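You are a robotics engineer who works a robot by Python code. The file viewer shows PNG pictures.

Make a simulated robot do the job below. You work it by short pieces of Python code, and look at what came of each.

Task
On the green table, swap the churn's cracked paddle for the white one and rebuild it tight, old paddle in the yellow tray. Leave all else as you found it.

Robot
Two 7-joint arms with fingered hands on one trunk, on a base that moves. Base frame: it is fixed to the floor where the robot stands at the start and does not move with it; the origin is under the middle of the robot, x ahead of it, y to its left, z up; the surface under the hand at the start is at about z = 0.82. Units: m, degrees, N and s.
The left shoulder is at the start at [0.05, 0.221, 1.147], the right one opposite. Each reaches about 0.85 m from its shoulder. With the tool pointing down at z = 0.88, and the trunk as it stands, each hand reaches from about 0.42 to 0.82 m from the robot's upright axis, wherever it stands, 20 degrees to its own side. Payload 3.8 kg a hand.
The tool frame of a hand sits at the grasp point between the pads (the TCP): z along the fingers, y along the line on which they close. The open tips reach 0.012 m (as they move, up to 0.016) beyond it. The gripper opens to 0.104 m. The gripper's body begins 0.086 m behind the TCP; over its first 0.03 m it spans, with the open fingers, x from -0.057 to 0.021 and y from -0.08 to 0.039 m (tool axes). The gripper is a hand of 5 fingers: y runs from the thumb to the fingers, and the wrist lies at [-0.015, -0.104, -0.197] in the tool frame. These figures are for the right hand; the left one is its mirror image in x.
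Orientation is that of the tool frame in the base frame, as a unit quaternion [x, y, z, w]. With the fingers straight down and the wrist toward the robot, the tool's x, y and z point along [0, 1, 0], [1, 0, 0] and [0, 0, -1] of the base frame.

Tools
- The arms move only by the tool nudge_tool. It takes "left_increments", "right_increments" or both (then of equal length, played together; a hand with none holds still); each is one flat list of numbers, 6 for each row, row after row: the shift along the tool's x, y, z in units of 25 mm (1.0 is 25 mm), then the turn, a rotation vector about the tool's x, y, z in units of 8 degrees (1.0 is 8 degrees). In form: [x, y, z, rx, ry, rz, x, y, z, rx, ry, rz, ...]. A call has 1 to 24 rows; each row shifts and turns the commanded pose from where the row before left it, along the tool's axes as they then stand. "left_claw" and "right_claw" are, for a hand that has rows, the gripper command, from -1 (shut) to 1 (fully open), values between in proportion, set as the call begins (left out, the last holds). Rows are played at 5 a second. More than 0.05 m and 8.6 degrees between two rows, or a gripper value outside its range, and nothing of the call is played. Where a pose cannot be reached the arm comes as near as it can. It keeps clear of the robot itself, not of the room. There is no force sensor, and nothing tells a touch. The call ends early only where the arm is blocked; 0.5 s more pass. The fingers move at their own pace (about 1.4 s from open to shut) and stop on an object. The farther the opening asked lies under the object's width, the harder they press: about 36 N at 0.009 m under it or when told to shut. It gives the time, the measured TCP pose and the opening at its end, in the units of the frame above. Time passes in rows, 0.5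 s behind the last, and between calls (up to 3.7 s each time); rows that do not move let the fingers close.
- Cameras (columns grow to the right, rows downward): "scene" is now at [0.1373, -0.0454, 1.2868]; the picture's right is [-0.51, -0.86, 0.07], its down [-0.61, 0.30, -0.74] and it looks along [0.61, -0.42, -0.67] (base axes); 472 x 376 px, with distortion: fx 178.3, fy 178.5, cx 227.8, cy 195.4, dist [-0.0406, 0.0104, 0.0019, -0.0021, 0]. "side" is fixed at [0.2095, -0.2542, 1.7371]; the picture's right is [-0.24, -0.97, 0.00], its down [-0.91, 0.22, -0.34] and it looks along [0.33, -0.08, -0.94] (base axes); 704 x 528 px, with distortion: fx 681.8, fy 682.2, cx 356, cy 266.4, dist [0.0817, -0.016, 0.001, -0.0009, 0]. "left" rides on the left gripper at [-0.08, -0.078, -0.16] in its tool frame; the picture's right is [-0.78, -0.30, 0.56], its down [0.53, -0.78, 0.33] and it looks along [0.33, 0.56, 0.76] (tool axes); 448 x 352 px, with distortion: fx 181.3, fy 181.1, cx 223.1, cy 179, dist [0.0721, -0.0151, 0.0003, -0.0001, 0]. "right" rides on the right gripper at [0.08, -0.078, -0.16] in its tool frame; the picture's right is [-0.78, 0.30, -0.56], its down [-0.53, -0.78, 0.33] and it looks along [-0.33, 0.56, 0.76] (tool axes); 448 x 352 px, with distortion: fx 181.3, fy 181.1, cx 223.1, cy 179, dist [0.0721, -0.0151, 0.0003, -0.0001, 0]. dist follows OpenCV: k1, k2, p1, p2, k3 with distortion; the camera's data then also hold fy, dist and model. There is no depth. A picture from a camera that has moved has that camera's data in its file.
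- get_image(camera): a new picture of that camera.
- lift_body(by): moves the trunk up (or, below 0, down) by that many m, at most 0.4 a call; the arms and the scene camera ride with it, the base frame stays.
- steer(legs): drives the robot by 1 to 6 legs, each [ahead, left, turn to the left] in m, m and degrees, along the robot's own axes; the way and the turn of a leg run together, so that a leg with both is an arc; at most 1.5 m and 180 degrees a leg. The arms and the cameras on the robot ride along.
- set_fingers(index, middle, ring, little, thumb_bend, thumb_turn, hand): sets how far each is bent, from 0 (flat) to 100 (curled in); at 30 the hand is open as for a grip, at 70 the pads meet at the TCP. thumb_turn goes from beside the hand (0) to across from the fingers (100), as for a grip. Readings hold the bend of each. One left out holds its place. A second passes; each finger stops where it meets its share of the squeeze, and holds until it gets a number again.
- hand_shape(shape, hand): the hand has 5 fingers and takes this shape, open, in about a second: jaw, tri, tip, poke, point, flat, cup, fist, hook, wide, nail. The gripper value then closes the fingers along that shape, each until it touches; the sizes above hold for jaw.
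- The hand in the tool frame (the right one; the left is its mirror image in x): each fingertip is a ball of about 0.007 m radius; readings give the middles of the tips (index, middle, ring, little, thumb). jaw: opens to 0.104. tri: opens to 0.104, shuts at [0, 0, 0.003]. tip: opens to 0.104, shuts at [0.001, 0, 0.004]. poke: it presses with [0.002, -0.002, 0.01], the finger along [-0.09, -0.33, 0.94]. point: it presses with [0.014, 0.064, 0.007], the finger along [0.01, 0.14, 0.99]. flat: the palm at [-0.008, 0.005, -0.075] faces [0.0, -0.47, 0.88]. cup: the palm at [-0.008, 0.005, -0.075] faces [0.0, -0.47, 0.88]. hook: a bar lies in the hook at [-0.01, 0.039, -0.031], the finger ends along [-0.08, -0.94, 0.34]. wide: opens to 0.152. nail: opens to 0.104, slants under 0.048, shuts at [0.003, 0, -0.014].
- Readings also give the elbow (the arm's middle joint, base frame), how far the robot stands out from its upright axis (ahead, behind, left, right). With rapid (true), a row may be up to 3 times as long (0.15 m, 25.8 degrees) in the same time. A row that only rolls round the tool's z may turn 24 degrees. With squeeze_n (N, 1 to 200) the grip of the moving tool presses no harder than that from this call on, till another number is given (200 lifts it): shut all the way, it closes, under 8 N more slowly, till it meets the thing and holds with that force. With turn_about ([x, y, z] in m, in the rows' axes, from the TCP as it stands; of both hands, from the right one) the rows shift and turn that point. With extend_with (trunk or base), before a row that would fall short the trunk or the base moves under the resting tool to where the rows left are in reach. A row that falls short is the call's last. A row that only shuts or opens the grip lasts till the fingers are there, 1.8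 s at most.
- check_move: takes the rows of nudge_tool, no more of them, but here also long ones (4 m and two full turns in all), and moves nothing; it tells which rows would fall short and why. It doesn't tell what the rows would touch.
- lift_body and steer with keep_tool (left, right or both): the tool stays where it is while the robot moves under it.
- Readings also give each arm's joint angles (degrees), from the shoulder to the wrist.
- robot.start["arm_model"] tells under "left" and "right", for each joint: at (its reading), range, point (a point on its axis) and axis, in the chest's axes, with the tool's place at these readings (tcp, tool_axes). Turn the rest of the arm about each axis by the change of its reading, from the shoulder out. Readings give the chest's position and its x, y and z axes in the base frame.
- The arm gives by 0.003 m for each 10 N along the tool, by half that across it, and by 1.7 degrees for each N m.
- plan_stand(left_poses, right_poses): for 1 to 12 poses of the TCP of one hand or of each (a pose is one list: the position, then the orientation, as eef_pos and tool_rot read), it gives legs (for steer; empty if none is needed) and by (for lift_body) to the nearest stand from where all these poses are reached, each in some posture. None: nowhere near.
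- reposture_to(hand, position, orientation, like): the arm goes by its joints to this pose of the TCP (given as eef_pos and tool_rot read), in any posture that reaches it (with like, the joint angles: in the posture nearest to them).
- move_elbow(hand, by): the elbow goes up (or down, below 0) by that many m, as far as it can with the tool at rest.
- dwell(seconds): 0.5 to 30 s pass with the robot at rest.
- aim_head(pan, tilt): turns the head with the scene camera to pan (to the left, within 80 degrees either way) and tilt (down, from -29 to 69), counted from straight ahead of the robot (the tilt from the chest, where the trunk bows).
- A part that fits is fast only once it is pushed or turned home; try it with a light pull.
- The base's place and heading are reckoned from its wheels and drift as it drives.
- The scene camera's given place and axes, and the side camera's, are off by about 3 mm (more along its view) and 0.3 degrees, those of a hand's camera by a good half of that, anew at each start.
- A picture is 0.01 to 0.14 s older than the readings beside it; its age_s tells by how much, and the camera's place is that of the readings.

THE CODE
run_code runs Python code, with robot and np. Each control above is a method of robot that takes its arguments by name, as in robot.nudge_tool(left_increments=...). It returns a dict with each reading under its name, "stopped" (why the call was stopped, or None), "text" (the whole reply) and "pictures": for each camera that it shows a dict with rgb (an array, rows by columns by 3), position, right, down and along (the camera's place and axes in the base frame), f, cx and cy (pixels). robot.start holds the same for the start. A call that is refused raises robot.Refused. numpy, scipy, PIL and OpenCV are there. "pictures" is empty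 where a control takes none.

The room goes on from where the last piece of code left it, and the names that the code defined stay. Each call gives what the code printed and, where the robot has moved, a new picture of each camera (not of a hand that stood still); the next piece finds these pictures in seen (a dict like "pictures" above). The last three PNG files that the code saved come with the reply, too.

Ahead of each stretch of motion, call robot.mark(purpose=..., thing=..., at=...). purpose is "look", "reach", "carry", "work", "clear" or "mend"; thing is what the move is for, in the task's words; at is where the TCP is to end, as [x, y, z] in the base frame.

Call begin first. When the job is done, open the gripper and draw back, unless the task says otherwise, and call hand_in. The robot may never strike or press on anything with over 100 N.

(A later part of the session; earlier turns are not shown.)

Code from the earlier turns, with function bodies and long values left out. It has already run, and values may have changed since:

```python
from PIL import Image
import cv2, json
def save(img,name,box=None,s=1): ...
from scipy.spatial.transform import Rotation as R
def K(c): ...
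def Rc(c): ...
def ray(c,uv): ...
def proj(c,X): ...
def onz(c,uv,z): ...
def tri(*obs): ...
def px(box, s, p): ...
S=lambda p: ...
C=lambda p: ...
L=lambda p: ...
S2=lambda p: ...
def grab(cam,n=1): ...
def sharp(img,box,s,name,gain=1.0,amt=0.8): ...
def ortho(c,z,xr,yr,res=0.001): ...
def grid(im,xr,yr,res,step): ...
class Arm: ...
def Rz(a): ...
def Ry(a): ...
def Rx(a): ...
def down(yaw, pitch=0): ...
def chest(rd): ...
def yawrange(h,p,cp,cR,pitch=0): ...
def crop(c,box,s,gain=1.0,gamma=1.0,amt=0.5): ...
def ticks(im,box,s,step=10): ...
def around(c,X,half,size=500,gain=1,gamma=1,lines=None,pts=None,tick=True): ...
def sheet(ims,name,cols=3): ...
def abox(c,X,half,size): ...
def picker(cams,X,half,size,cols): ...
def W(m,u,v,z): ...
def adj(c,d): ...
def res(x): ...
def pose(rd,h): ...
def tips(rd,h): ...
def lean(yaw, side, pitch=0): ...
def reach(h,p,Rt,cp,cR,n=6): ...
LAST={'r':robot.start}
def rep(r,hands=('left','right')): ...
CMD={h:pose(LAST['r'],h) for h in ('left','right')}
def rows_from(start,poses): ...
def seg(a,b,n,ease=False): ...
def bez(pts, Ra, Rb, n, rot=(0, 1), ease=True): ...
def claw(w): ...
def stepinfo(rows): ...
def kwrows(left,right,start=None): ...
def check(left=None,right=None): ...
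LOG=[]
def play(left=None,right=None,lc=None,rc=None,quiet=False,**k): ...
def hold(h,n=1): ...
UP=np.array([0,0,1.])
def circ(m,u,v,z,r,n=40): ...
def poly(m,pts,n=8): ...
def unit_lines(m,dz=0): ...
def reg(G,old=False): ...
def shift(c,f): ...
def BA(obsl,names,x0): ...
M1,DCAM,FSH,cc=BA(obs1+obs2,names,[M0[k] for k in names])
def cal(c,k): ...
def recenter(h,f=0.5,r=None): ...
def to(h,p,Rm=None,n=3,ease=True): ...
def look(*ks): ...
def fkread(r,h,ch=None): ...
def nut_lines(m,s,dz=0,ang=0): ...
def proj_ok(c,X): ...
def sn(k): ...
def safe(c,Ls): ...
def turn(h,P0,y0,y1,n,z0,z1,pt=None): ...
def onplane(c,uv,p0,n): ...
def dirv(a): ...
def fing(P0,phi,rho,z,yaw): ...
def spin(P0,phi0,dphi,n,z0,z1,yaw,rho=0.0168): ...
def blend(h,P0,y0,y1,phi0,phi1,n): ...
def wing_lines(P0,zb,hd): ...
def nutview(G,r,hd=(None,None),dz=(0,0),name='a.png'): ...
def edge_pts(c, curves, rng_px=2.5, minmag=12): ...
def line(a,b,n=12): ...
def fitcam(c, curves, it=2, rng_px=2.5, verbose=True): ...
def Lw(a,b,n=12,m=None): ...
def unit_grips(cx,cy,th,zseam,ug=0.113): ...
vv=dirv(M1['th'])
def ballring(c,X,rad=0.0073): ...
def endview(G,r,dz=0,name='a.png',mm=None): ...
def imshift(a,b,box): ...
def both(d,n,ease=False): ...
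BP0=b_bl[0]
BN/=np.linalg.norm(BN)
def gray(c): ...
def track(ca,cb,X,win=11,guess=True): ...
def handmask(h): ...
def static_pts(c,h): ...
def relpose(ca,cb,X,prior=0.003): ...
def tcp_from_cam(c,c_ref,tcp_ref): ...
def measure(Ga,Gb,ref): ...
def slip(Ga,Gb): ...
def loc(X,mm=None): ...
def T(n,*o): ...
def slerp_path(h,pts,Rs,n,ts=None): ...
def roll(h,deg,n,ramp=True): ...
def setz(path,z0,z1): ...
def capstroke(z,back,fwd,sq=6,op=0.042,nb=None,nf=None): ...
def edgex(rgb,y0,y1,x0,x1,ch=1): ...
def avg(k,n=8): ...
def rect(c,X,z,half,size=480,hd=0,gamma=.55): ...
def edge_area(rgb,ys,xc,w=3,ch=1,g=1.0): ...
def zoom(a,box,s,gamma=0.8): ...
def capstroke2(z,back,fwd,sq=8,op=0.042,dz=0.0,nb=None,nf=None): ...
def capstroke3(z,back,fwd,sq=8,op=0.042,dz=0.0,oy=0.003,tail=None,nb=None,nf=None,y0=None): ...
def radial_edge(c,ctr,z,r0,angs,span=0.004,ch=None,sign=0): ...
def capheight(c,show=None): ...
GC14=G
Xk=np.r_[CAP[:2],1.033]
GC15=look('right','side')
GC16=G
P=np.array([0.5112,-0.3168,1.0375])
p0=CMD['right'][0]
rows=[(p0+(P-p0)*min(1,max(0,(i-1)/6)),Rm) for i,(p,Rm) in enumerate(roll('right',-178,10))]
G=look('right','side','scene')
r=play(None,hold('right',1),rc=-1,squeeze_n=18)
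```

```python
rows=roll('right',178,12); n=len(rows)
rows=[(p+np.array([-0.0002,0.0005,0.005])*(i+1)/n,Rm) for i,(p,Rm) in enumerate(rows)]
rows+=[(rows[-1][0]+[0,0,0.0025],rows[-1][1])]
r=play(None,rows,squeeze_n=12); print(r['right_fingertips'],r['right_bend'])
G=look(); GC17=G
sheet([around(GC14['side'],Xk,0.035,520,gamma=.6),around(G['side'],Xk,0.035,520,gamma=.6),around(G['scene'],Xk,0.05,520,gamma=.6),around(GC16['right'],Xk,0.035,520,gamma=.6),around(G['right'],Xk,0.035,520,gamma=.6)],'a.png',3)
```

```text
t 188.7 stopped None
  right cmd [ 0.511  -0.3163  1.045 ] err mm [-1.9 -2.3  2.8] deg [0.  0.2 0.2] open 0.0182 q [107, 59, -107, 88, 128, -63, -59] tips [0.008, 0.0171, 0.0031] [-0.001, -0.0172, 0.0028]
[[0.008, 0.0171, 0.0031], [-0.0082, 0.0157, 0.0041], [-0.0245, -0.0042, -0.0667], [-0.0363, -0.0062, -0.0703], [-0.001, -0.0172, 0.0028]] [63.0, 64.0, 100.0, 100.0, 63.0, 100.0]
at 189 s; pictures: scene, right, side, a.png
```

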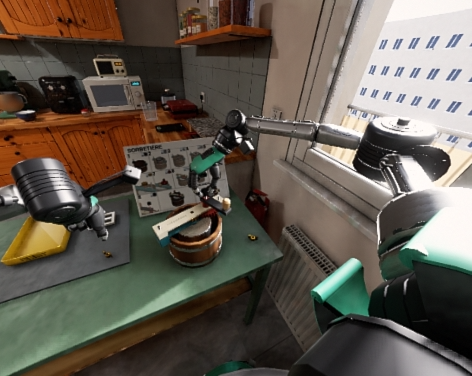

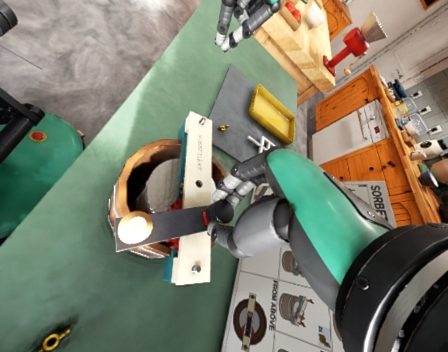

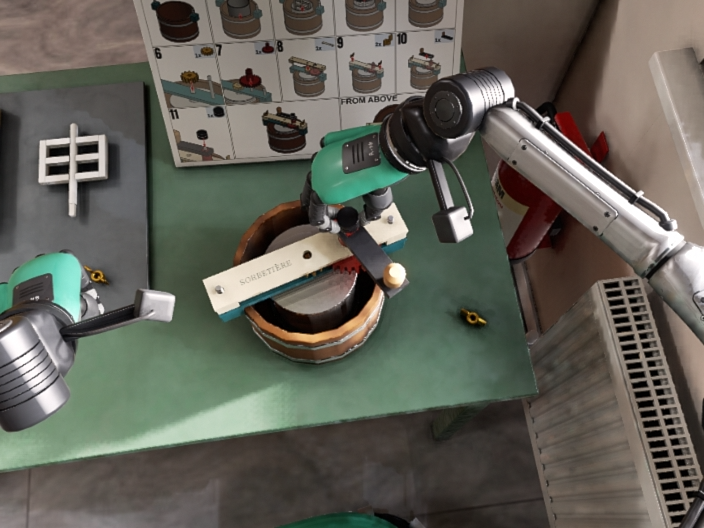

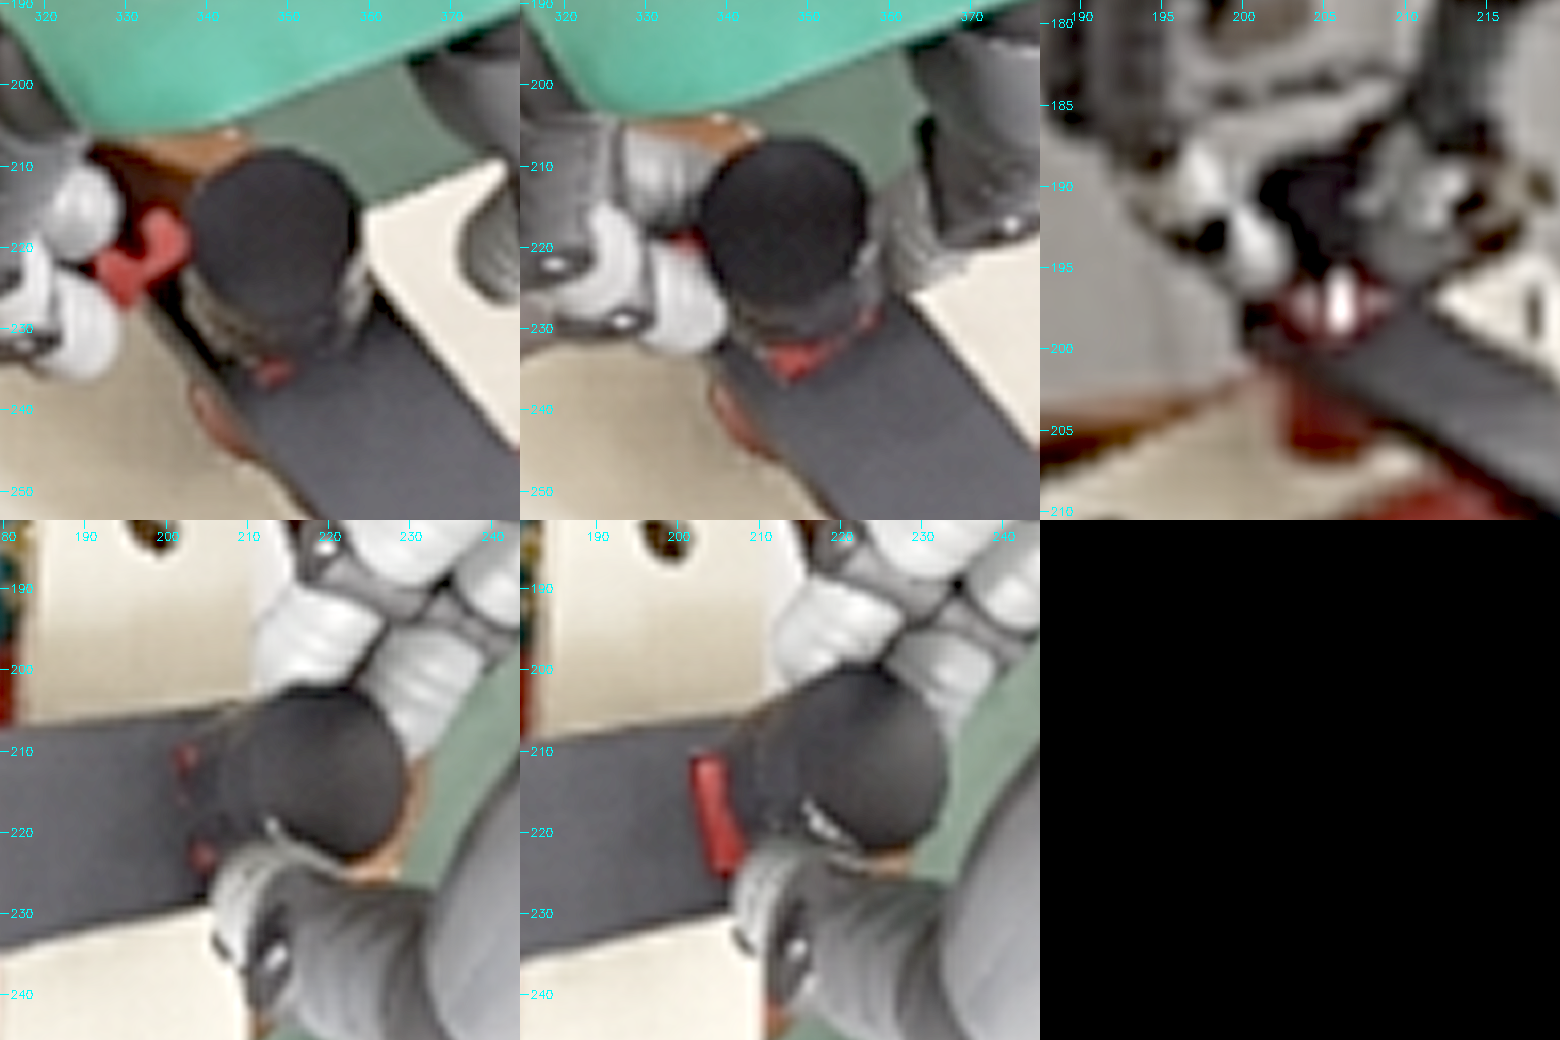

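```python
CAPP=np.array([0.362,-0.402,0.8375])
robot.mark(purpose='carry',thing='cap',at=CAPP.tolist())
p0,R0=CMD['right']
rows=[(p0+[0,0,0.008],R0),(p0+[0,0,0.022],R0)]+bez([p0+[0,0,0.022],p0+[0,0,0.075],[0.34,-0.42,1.17],[0.355,-0.41,0.95],CAPP+[0,0,0.012]],R0,down(45),12,rot=(0.05,0.7))
for p,_ in rows: print(p.round(3),end=' ')
r=check(None,rows)
```

```text
[ 0.511 -0.316  1.053] [ 0.511 -0.316  1.067] [ 0.508 -0.318  1.078] [ 0.499 -0.324  1.091] [ 0.48  -0.335  1.101] [ 0.454 -0.351  1.106] [ 0.425 -0.368  1.098] [ 0.399 -0.384  1.076] [ 0.378 -0.396  1.041] [ 0.365 -0.403  0.996] [ 0.36  -0.406  0.949] [ 0.359 -0.405  0.906] [ 0.361 -0.404  0.872] [ 0.362 -0.402  0.85 ] {'right_increments': (14, np.float64(47.7), np.float64(4.2))}
every row is in reach
right fingertips at the last pose, as now bent (base frame): [[0.367, -0.387, 0.849], [0.377, -0.4, 0.848], [0.376, -0.425, 0.918], [0.383, -0.435, 0.922], [0.35, -0.418, 0.849]]
at 189 s; pictures: scene, side
```

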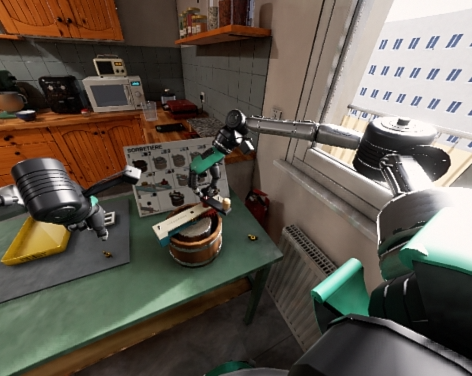

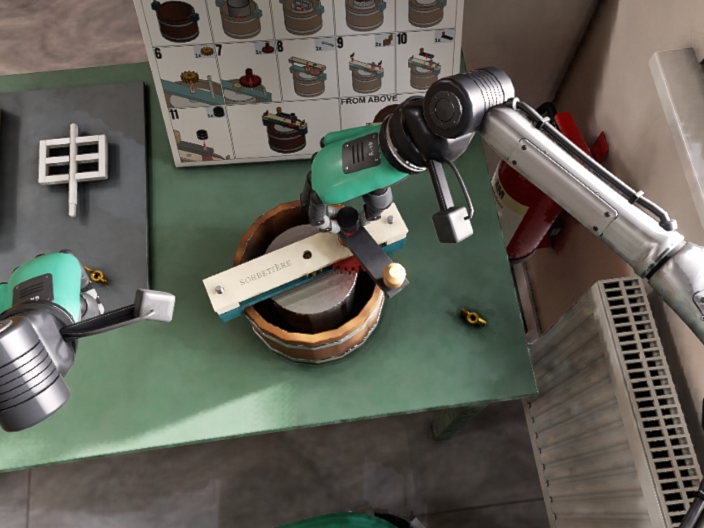

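```python
r=play(None,rows); print(r['right_fingertips'])
G=look(); GP0=G
Xq=np.r_[CAPP[:2],0.835]
sheet([around(G['side'],Xk,0.06,520,gamma=.7),around(G['scene'],Xq,0.05,520,gamma=.6),around(G['right'],Xq,0.04,520,gamma=.6),around(G['side'],Xq,0.05,520,gamma=.7)],'a.png',2)
```

```text
t 192.0 stopped None
  right cmd [ 0.362  -0.402   0.8495] err mm [-2.4 -3.1  3.7] deg [0.1 0.2 0.3] open 0.0181 q [101, 93, -131, 119, 92, -27, -30] tips [0.0081, 0.0157, 0.0027] [-0.0002, -0.0162, 0.0031]
[[0.0081, 0.0157, 0.0027], [-0.0089, 0.0145, 0.0034], [-0.0245, -0.0042, -0.0667], [-0.0363, -0.0062, -0.0703], [-0.0002, -0.0162, 0.0031]]
at 192 s; pictures: scene, right, side, a.png
```

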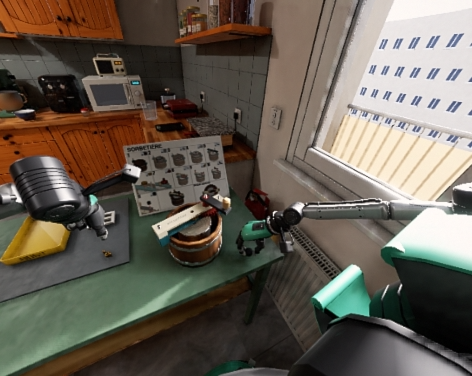

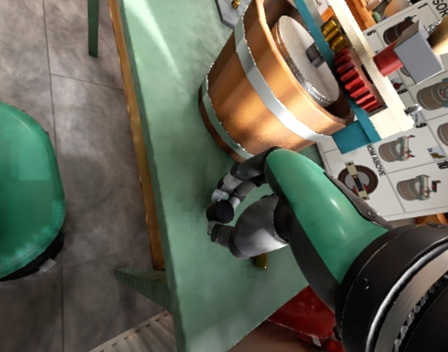

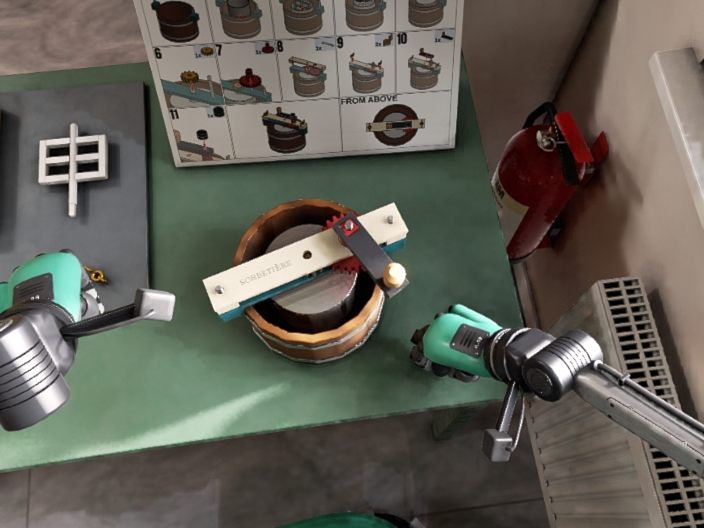

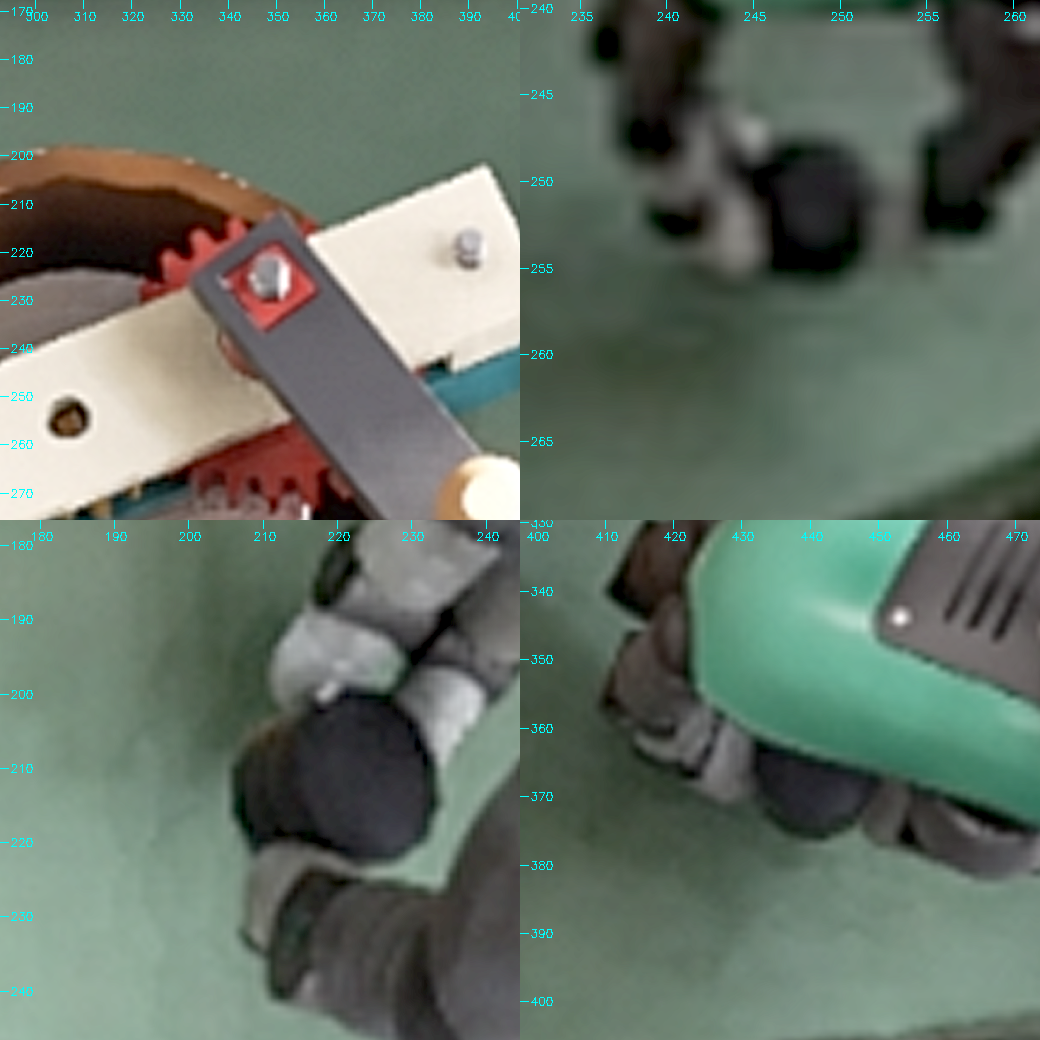

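```python
GP0['right']=avg('right',4)
im=crop(GP0['right'],(250,0,448,180),7,1,0.8)
Image.fromarray(np.rot90(im,1)).save('a.png')
r=LAST['r']; print(pose(r,'right')[0], GP0['right']['position'])
```

```text
[ 0.3596 -0.4051  0.8532] [ 0.24985403 -0.40394008  1.01412791]
at 192 s; pictures: a.png
```

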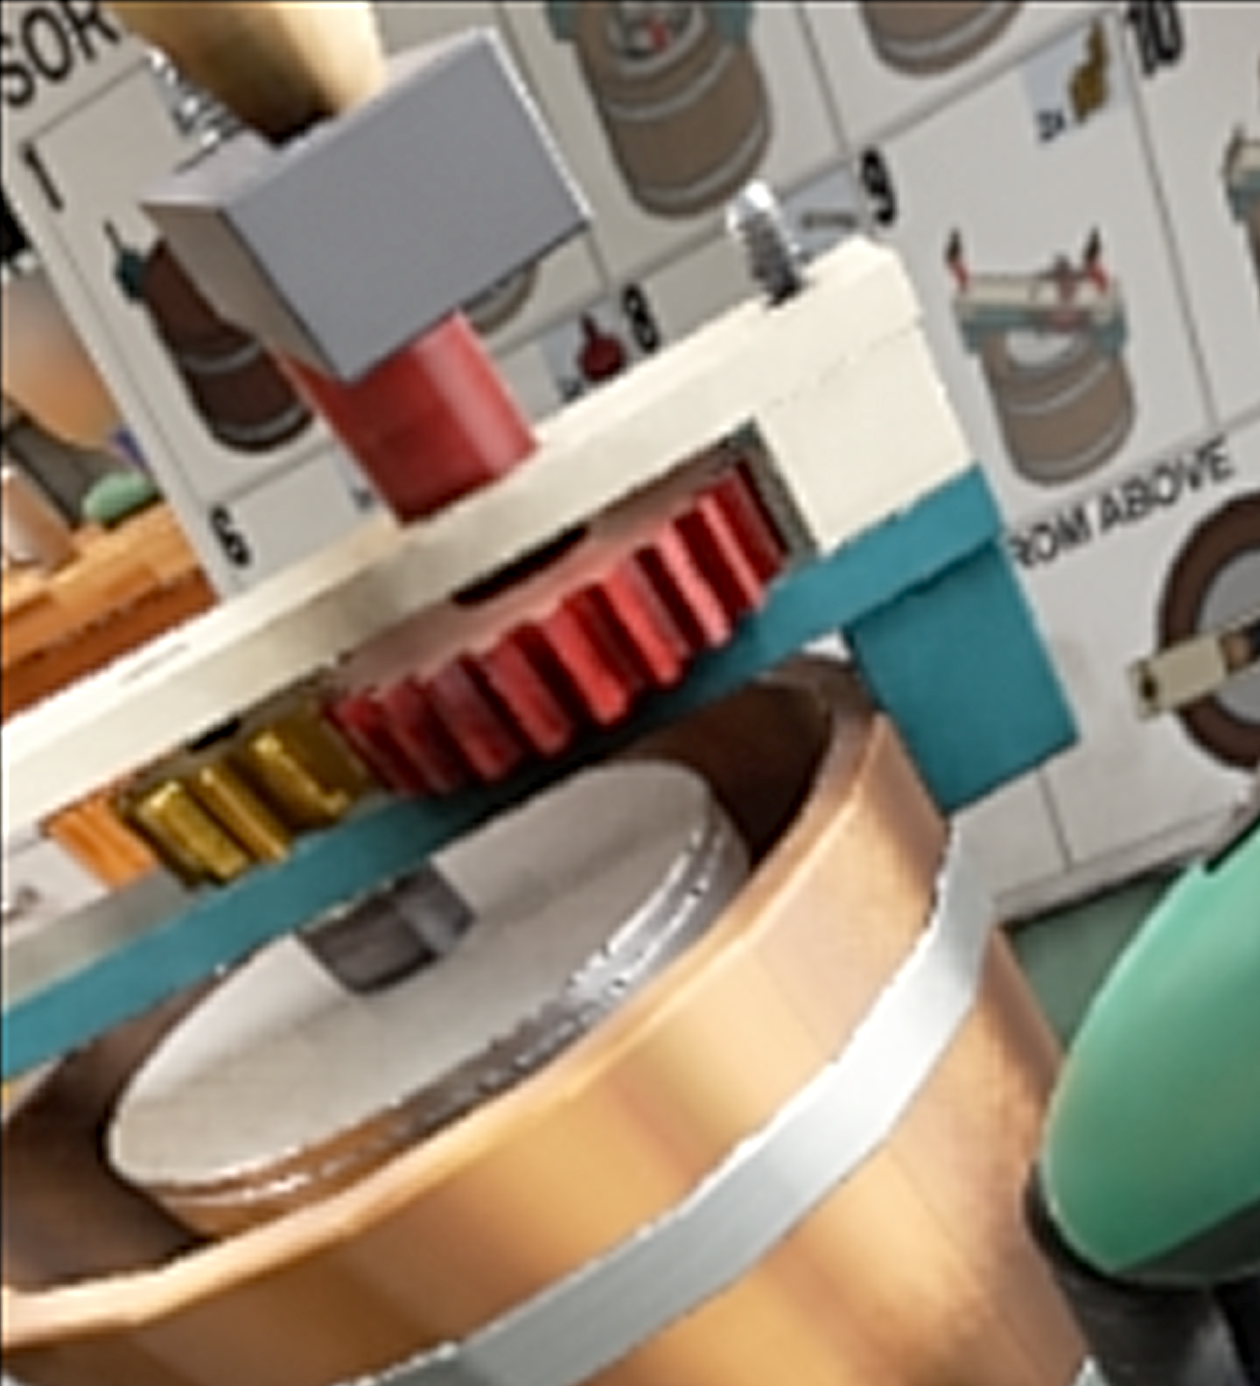

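```python
r=play(None,to('right',[0.363,-0.401,0.8325],None,3)); print(r['right_fingertips'])
G=look('right','scene'); GP1=G
sheet([crop(GP0['right'],(185,180,255,250),8,1,0.6),crop(G['right'],(185,180,255,250),8,1,0.6),around(G['scene'],Xq,0.05,560,gamma=.6)],'a.png',3)
```

```text
t 193.2 stopped None
  right cmd [ 0.363  -0.401   0.8325] err mm [-0.6 -4.3  2.4] deg [0.  0.1 0.3] open 0.0171 q [99, 90, -132, 116, 93, -23, -30] tips [0.0092, 0.0168, 0.0047] [0.0, -0.0164, 0.003]
[[0.0092, 0.0168, 0.0047], [-0.0078, 0.0145, 0.0042], [-0.0245, -0.0042, -0.0667], [-0.0363, -0.0062, -0.0703], [0.0, -0.0164, 0.003]]
at 193 s; pictures: scene, right, side, a.png
```

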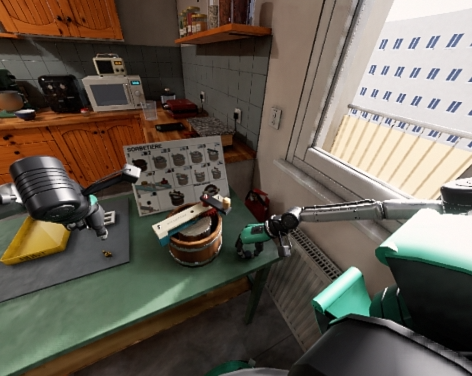

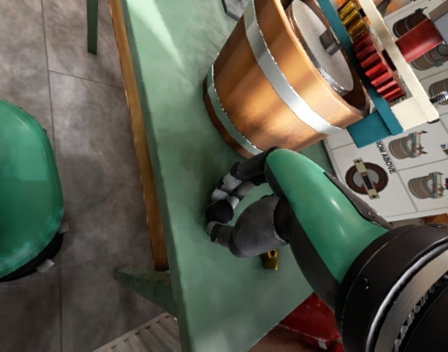

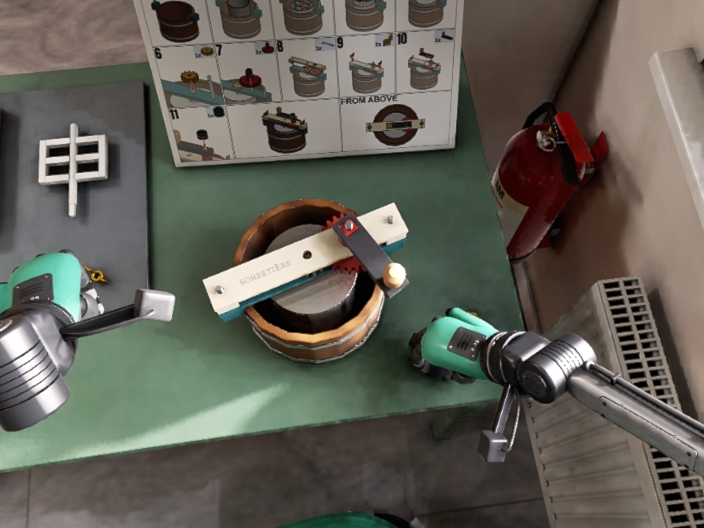

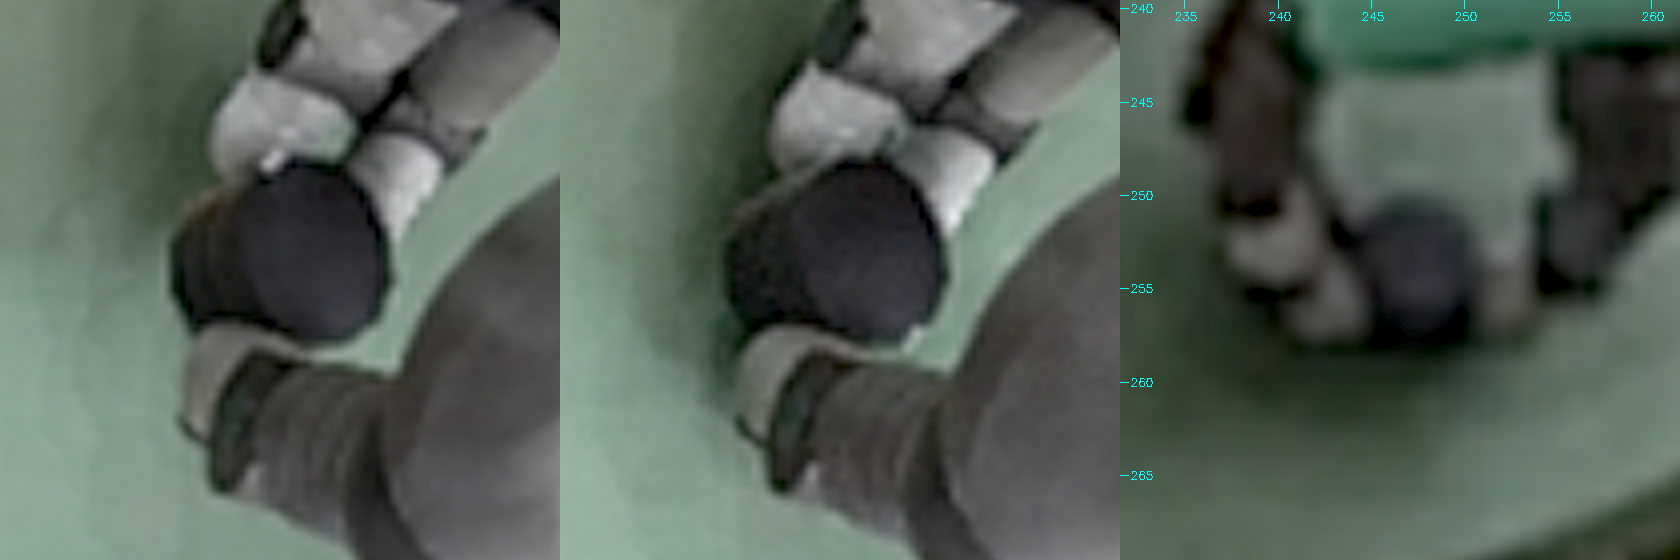

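```python
def handsph(h,w=0.04,shape='tri'):
    S_=[]
    def chain(ps,rs,nm):
        for (a_,b_),(ra,rb) in zip(zip(ps[:-1],ps[1:]),zip(rs[:-1],rs[1:])):
            a_,b_=np.array(a_),np.array(b_); n=max(2,int(np.linalg.norm(b_-a_)/0.008)+1)
            for t in np.linspace(0,1,n): S_.append((a_+(b_-a_)*t,ra+(rb-ra)*t,nm))
    xs={'tri':[0.0085,-0.009],'tip':[0.002],'jaw':[0.006,-0.011,-0.028,-0.043]}[shape]
    for i,x in enumerate(xs):
        y=w/2+0.006
        chain([(x,y,0.004 if i<3 else -0.015),(x,y+0.012*(1-w/0.12),-0.018),(x,0.034+0.3*w,-0.045),(0.012-0.019*i,0.028,-0.088)],[0.007,0.008,0.0095,0.011],'finger')
    for i in range(len(xs),4):
        x=0.012-0.019*i; chain([(x,0.026,-0.085),(x,0.018,-0.04),(x+0.004,-0.004,-0.04)],[0.011,0.011,0.009],'curled')
    chain([(0,-w/2-0.006,0.003),(0,-w/2-0.017,-0.025),(0,-0.05,-0.065),(-0.003,-0.062,-0.10)],[0.0075,0.011,0.017,0.02],'thumb')
    for x in (0.001,-0.018,-0.037): chain([(x,0.018,-0.10),(x*0.8-0.004,-0.05,-0.125),(-0.015,-0.085,-0.17)],[0.021,0.028,0.036],'palm')
    chain([(-0.015,-0.085,-0.17),(-0.015,-0.125,-0.225)],[0.038,0.05],'wrist')
    chain([(0.02,-0.11,-0.2),(0.08,-0.085,-0.17)],[0.012,0.012],'bracket'); S_.append((np.array([0.083,-0.085,-0.168]),0.028,'camera'))
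    P_=np.array([s[0] for s in S_]); 
    if h=='left': P_=P_*[-1,1,1]
    return P_,np.array([s[1] for s in S_]),[s[2] for s in S_]
def sd_cyl(c,r,z0,z1):
    def f(Q):
        dr=np.hypot(Q[:,0]-c[0],Q[:,1]-c[1])-r; dz=np.maximum(z0-Q[:,2],Q[:,2]-z1)
        return np.minimum(np.maximum(dr,dz),0)+np.hypot(np.maximum(dr,0),np.maximum(dz,0))
    return f
def sd_ring(c,r0,r1,z0,z1):
    def f(Q):
        dr=np.abs(np.hypot(Q[:,0]-c[0],Q[:,1]-c[1])-(r0+r1)/2)-(r1-r0)/2; dz=np.maximum(z0-Q[:,2],Q[:,2]-z1)
        return np.minimum(np.maximum(dr,dz),0)+np.hypot(np.maximum(dr,0),np.maximum(dz,0))
    return f
def sd_box(c,hd,ha,hb,z0,z1):
    def f(Q):
        D_=Q-np.r_[c[:2],(z0+z1)/2]; q=np.abs(np.c_[D_@dirv(hd),D_@dirv(hd+90),D_[:,2]])-[ha,hb,(z1-z0)/2]
        return np.minimum(q.max(1),0)+np.linalg.norm(np.maximum(q,0),axis=1)
    return f
CEN=W(M1,0,0,0)[:2]; TH=10.13; PIN=W(M1,0.054,0,0)[:2]
bn=BN*np.sign(-BN[0])
OBS={'tub':sd_ring(CEN,0.08,0.093,0.82,0.948),'can':sd_cyl(CEN,0.053,0.82,0.945),
 'lugL':sd_box(W(M1,-0.107,0,0),TH,0.019,0.015,0.934,0.9596),'lugR':sd_box(W(M1,0.107,0,0),TH,0.019,0.015,0.934,0.9596),
 'studL':sd_cyl(W(M1,-0.108,0,0),0.003,0.95,1.0006),'studR':sd_cyl(W(M1,0.108,0,0),0.003,0.95,1.0006),
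 'bridge':sd_box(CEN,TH,0.019,0.122,0.9596,0.9676),'cover':sd_box(CEN,TH,0.019,0.122,0.9676,0.9913),'pin':sd_cyl(PIN,0.004,0.96,1.031),
 'gear':sd_cyl(PIN,0.039,0.968,0.98),'hub':sd_cyl(PIN,0.012,0.98,1.021),
 'board':lambda Q:np.where((Q[:,1]<-0.08)&(Q[:,1]>-0.55),(Q-BP0)@bn,1.0),
 'nutL':sd_cyl((0.6005,0.019),0.018,0.82,0.851),'nutR':sd_cyl((0.419,-0.469),0.018,0.82,0.842),'cap':sd_cyl((0.362,-0.405),0.012,0.82,0.841)}
def clear(h,rows,w=0.04,shape='tri',skip=(),extra=None,top=4,sub=3):
    P_,r_,nm=handsph(h,w,shape)
    if extra is not None: P_=np.r_[P_,extra[0]]; r_=np.r_[r_,extra[1]]; nm=nm+['LOAD']*len(extra[1])
    best={}
    seq=[rows[0]]
    for a_,b_ in zip(rows[:-1],rows[1:]): seq+=seg(a_,b_,sub)
    for i,(p,Rm) in enumerate(seq):
        Q=p+P_@Rm.T
        for k,f in OBS.items():
            if k in skip: continue
            d=f(Q)-r_; j=d.argmin()
            if k not in best or d[j]<best[k][0]: best[k]=(d[j],nm[j],round(i/sub,1))
    o=sorted(best.items(),key=lambda kv:kv[1][0])[:top]
    print(h,'clear:',[(k,round(v[0]*1000),v[1],v[2]) for k,v in o]); return best
def anchor(h,n=3):
    E=[l for l in LOG if l[1]==h][-n:]; e=np.mean([l[3] for l in E],0)/1000; er=np.mean([l[4] for l in E],0)
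    CMD[h]=(CMD[h][0]+e,R.from_rotvec(np.radians(er)).as_matrix()@CMD[h][1]); print(h,'anchored by',(e*1000).round(1),er.round(2))
G=look('side','scene'); GK=G
def crank_lines(pin,hd,z=1.021,a0=-0.015,a1=0.093,hw=0.0135):
    P0=np.r_[pin[:2],z]; d,e=dirv(hd),dirv(hd+90)
    return [np.array([P0+a0*d+hw*e,P0+a1*d+hw*e,P0+a1*d-hw*e,P0+a0*d-hw*e,P0+a0*d+hw*e])]
im=rect(G['side'],PIN+0.04*dirv(205)[:2],1.021,0.07,840,hd=205,gamma=0.7)
for k in range(-6,7): 
    cv2.line(im,(420+60*k,0),(420+60*k,10),(0,255,255),1); cv2.line(im,(0,420+60*k),(10,420+60*k),(0,255,255),1)
cv2.line(im,(420,0),(420,840),(0,255,0),1); cv2.line(im,(0,660),(840,660),(0,255,0),1)
Image.fromarray(im).save('a.png'); print(PIN,bn)
```

```text
[ 0.51046518 -0.31856927] [-0.83067821  0.13629242  0.539813  ]
at 193 s; pictures: a.png
```

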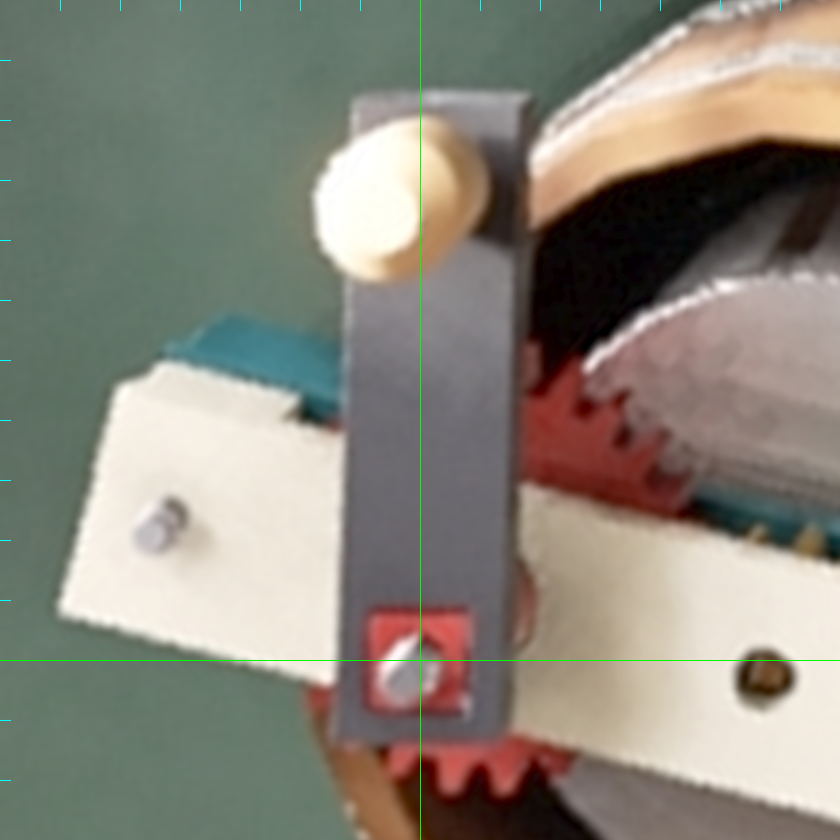

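```python
c=GP0['right']
def rp(xp,yp): return np.array([250+(1385-yp-3)/7,(xp-3)/7])
CH=203.4; d=dirv(CH); e=dirv(CH+90); P0=np.r_[PIN,1.02]
for q in [(222,205),(483,30),(592,218),(345,385)]:
    X=onplane(c,rp(*q),P0+0.093*d,d); print('crank end',((X-P0)@e).round(4),X[2].round(4))
# vertical plane through the pin / centre facing the camera
def facing(X0,qs,nm):
    n=np.r_[c['position'][:2]-X0[:2],0]; n/=np.linalg.norm(n); t=np.cross(UP,n)
    for q in qs:
        X=onplane(c,rp(*q),X0,n); print(nm,q,((X-X0)@t).round(4),X[2].round(4))
facing(P0,[(400,522),(538,448),(460,312),(325,712),(150,60)],'hub')
facing(np.r_[CEN,0.95],[(300,935),(335,975),(435,865),(476,920),(108,1135),(720,790),(115,800),(185,885)],'lid')
facing(W(M1,0.108,0,1.0),[(745,185),(785,300)],'stud')
# gear front teeth
n=np.r_[c['position'][:2]-PIN,0]; n/=np.linalg.norm(n)
for q in [(555,610),(610,722)]:
    X=onplane(c,rp(*q),P0+0.039*n,n); print('gear front',X[2].round(4))
n=np.r_[c['position'][:2]-CEN,0]; n/=np.linalg.norm(n)
for q,rr in [((400,985),0.012),((455,1060),0.052),((465,1080),0.052)]:
    X=onplane(c,rp(*q),np.r_[CEN,1]+rr*n,n); print('lid front',q,X[2].round(4))
for q in [(812,555),(755,420),(975,468),(1000,535),(1075,742),(890,252)]:
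    X=onplane(c,rp(*q),W(M1,0,-0.019,1),vv); print('near face',q,np.round(loc(X),4))
```

```text
crank end -0.0124 1.0188
crank end 0.014 1.0198
crank end 0.0147 1.0084
crank end -0.0125 1.0075
hub (400, 522) -0.0108 0.9909
hub (538, 448) 0.0118 0.9902
hub (460, 312) 0.0126 1.0044
hub (325, 712) -0.0367 0.9783
hub (150, 60) -0.0031 1.0325
lid (300, 935) -0.0113 0.9565
lid (335, 975) -0.0118 0.9497
lid (435, 865) 0.0132 0.9545
lid (476, 920) 0.0124 0.9454
lid (108, 1135) -0.0561 0.9484
lid (720, 790) 0.0625 0.9409
lid (115, 800) -0.0168 0.9807
lid (185, 885) -0.0185 0.9689
stud (745, 185) 0.0009 1.0014
stud (785, 300) -0.0007 0.9906
gear front 0.9807
gear front 0.9683
lid front (400, 985) 0.9467
lid front (455, 1060) 0.9455
lid front (465, 1080) 0.9427
near face (812, 555) [ 0.0941 -0.019   0.9694]
near face (755, 420) [ 0.0955 -0.019   0.9842]
near face (975, 468) [ 0.1214 -0.019   0.9686]
near face (1000, 535) [ 0.1211 -0.019   0.9607]
near face (1075, 742) [ 0.1198 -0.019   0.9324]
near face (890, 252) [ 0.1216 -0.019   0.9911]
at 193 s; pictures: none, as the robot has not moved
```

```python
anchor('right',3)
PARK={'cap':(CMD['right'][0].copy(),down(45))}; print(PARK)
def crank_obs(pin,hd,zb):
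    d=dirv(hd)[:2]; return sd_box(np.array(pin[:2])+0.04*d,hd,0.0535,0.0135,zb,zb+0.012), sd_cyl(np.array(pin[:2])+0.083*d,0.0125,zb,zb+0.049)
OBS['crank'],OBS['knob']=crank_obs(PIN,CH,1.008)
KG=np.r_[PIN+0.040*dirv(CH)[:2],1.0208]; RK=down(CH-90)
p0,R0=CMD['right']
rows=[(p0,R0),(p0+[0,0,0.012],R0)]+bez([p0+[0,0,0.012],p0+[-0.01,-0.02,0.14],[0.37,-0.42,1.16],KG+[0,0,0.13],KG+[0,0,0.014]],R0,RK,14,rot=(0.15,0.9))
clear('right',rows+[(KG,RK)],0.045,top=6); r=check(None,rows)
# parking candidates
OBS2=dict(OBS)
clear('right',[(np.array([0.56,-0.497,z]),down(90)) for z in (0.95,0.8333)],0.045,skip=('crank','knob'))
OBS['crank'],OBS['knob']=crank_obs((0.60,-0.497),180,0.8205)
for yw in (30,50,70,90):
    print(yw,end=' '); clear('right',[(np.array([0.638,-0.42,z]),down(yw)) for z in (0.97,0.855)],0.045,skip=('cover','gear','hub'))
OBS.update(OBS2)
```

```text
right anchored by [-1.6 -3.2  3. ] [0.05 0.18 0.28]
{'cap': (array([ 0.36136667, -0.40423333,  0.83546667]), array([[-0.70710678,  0.70710678,  0.        ],
       [ 0.70710678,  0.70710678,  0.        ],
       [ 0.        ,  0.        , -1.        ]]))}
right clear: [('crank', 7, 'thumb', 16.0), ('cap', 9, 'thumb', 0.0), ('knob', 17, 'finger', 7.7), ('pin', 20, 'curled', 16.0), ('cover', 22, 'thumb', 16.0), ('hub', 23, 'finger', 16.0)]
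{'right_increments': (16, np.float64(41.4), np.float64(6.5))}
every row is in reach
right fingertips at the last pose, as now bent (base frame): [[0.459, -0.322, 1.031], [0.475, -0.317, 1.031], [0.498, -0.328, 1.101], [0.51, -0.325, 1.105], [0.481, -0.35, 1.032]]
right clear: [('lugR', 59, 'finger', 0.3), ('bridge', 59, 'finger', 0.3), ('cover', 59, 'finger', 0.0), ('studR', 71, 'finger', 0.0)]
30 right clear: [('studR', 0, 'camera', 1.0), ('bridge', 28, 'camera', 1.0), ('board', 36, 'finger', 1.0), ('lugR', 36, 'camera', 1.0)]
50 right clear: [('studR', 33, 'camera', 1.0), ('board', 38, 'curled', 1.0), ('crank', 39, 'thumb', 1.0), ('bridge', 43, 'camera', 1.0)]
70 right clear: [('crank', 37, 'thumb', 1.0), ('board', 39, 'curled', 1.0), ('studR', 72, 'camera', 1.0), ('bridge', 74, 'camera', 1.0)]
90 right clear: [('crank', 39, 'thumb', 1.0), ('board', 44, 'curled', 1.0), ('tub', 65, 'finger', 0.7), ('lugR', 74, 'finger', 1.0)]
at 193 s; pictures: scene, side
```

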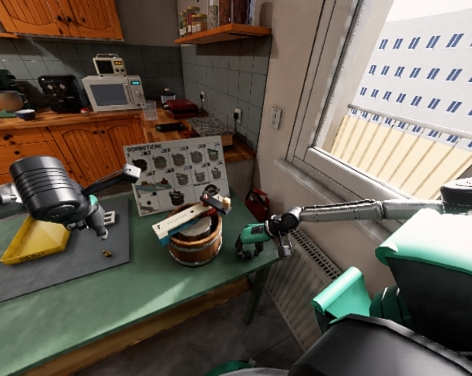

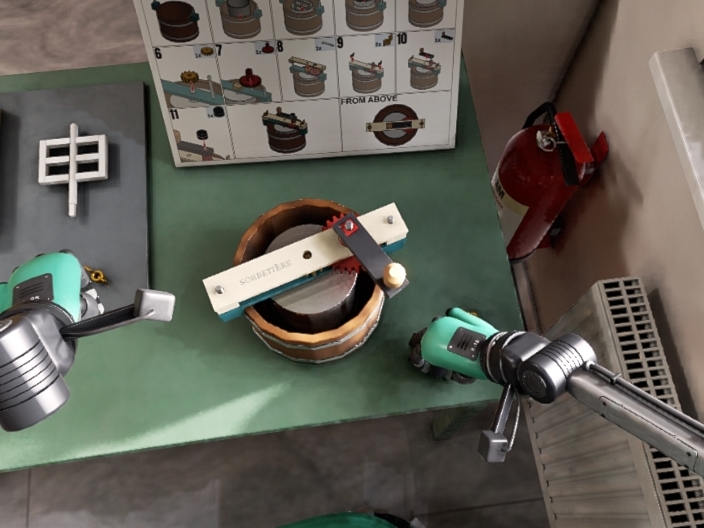

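```python
robot.mark(purpose='reach',thing='crank',at=KG.tolist())
r=play(None,rows+[(KG+[0,0,0.004],RK),(KG,RK)],rc=claw(0.046))
G=look(); GK1=G
sheet([around(G['right'],KG,0.06,600,gamma=.7,lines=crank_lines(PIN,CH,1.02)),around(G['side'],KG,0.07,600,gamma=.7),around(G['side'],np.r_[0.362,-0.405,0.83],0.04,600,gamma=.7,pts=[np.r_[0.362,-0.405,0.841]])],'a.png',3)
```

```text
t 198.1 stopped None
  right cmd [ 0.4738 -0.3345  1.0208] err mm [0.5 0.3 0.2] deg [ 0.  -0.1 -0.3] open 0.0459 q [97, 55, -98, 80, 130, -85, -91] tips [0.0087, 0.0297, 0.0043] [-0.0002, -0.0309, 0.0022]
at 198 s; pictures: scene, right, side, a.png
```

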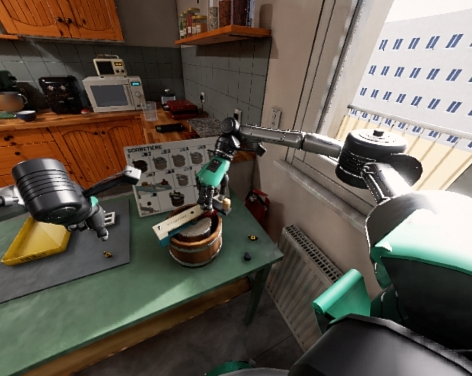

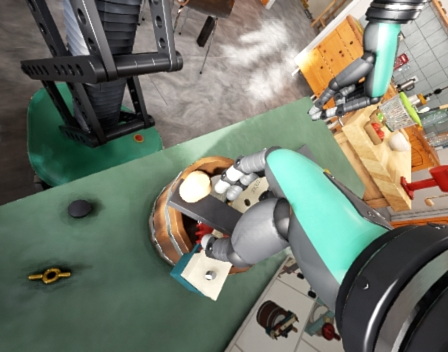

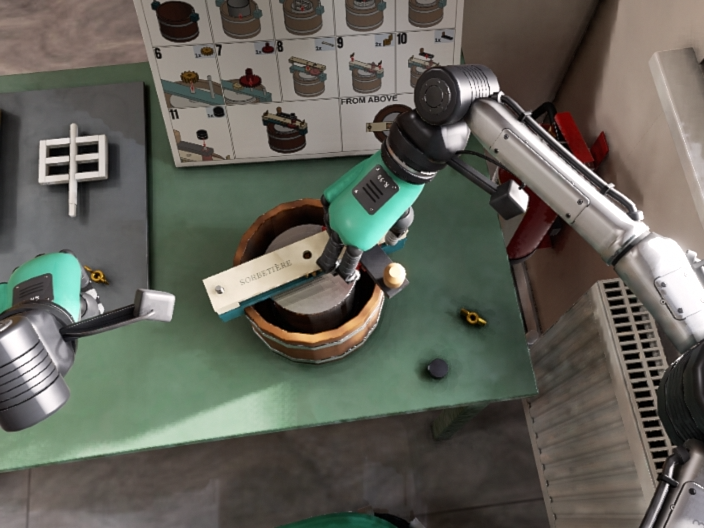

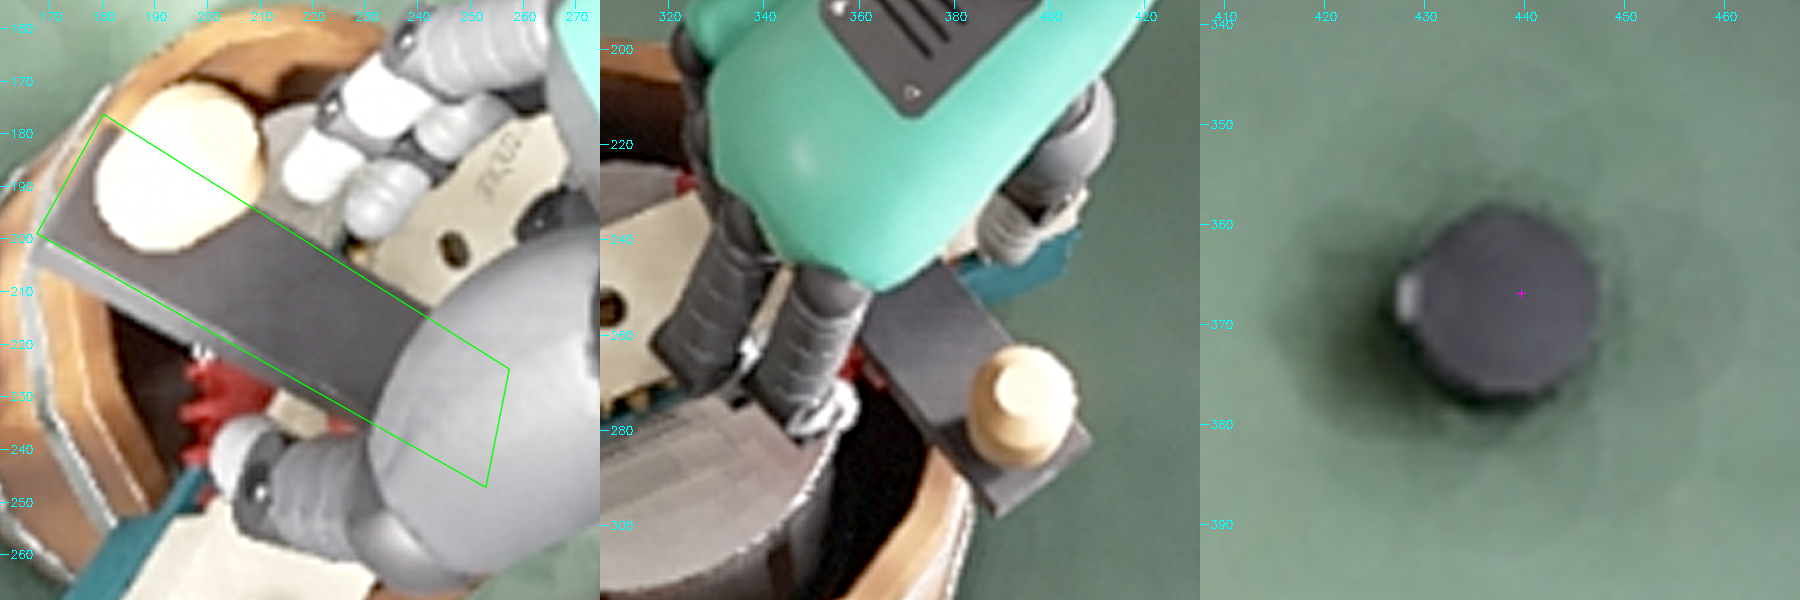

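```python
r=play(None,hold('right',1),rc=-1,squeeze_n=14); print(r['right_fingertips'])
GK2=look('right','side')
robot.mark(purpose='carry',thing='crank',at=[0.56,-0.497,0.8335])
r=play(None,[(KG+[0,0,z],RK) for z in (0,0.002,0.006)]); print(r['right_fingertips'])
G=look(); GK3=G
sheet([crop(GK2['right'],(160,160,270,270),6,1,.7),crop(G['right'],(160,160,270,270),6,1,.7),around(GK2['side'],KG,0.07,660,gamma=.7),around(G['side'],KG,0.07,660,gamma=.7)],'a.png',2)
```

```text
t 199.8 stopped None
  right cmd [ 0.4738 -0.3345  1.0208] err mm [0.2 0.2 0.2] deg [ 0.  -0.1 -0.3] open 0.0241 q [97, 55, -98, 80, 130, -85, -91] tips [0.0093, 0.0194, 0.0042] [-0.0003, -0.0195, 0.0036]
[[0.0093, 0.0194, 0.0042], [-0.0088, 0.0183, 0.0028], [-0.0252, -0.0069, -0.0606], [-0.0364, -0.0073, -0.0653], [-0.0003, -0.0195, 0.0036]]
t 200.8 stopped None
  right cmd [ 0.4738 -0.3345  1.0268] err mm [-0.5 -0.1  2.2] deg [ 0.  -0.2 -0.3] open 0.0234 q [98, 55, -98, 80, 130, -86, -90] tips [0.0089, 0.0185, 0.004] [-0.0003, -0.0195, 0.0036]
[[0.0089, 0.0185, 0.004], [-0.0097, 0.0185, 0.0037], [-0.0248, -0.0054, -0.0652], [-0.0362, -0.0062, -0.0697], [-0.0003, -0.0195, 0.0036]]
at 201 s; pictures: scene, right, side, a.png
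```

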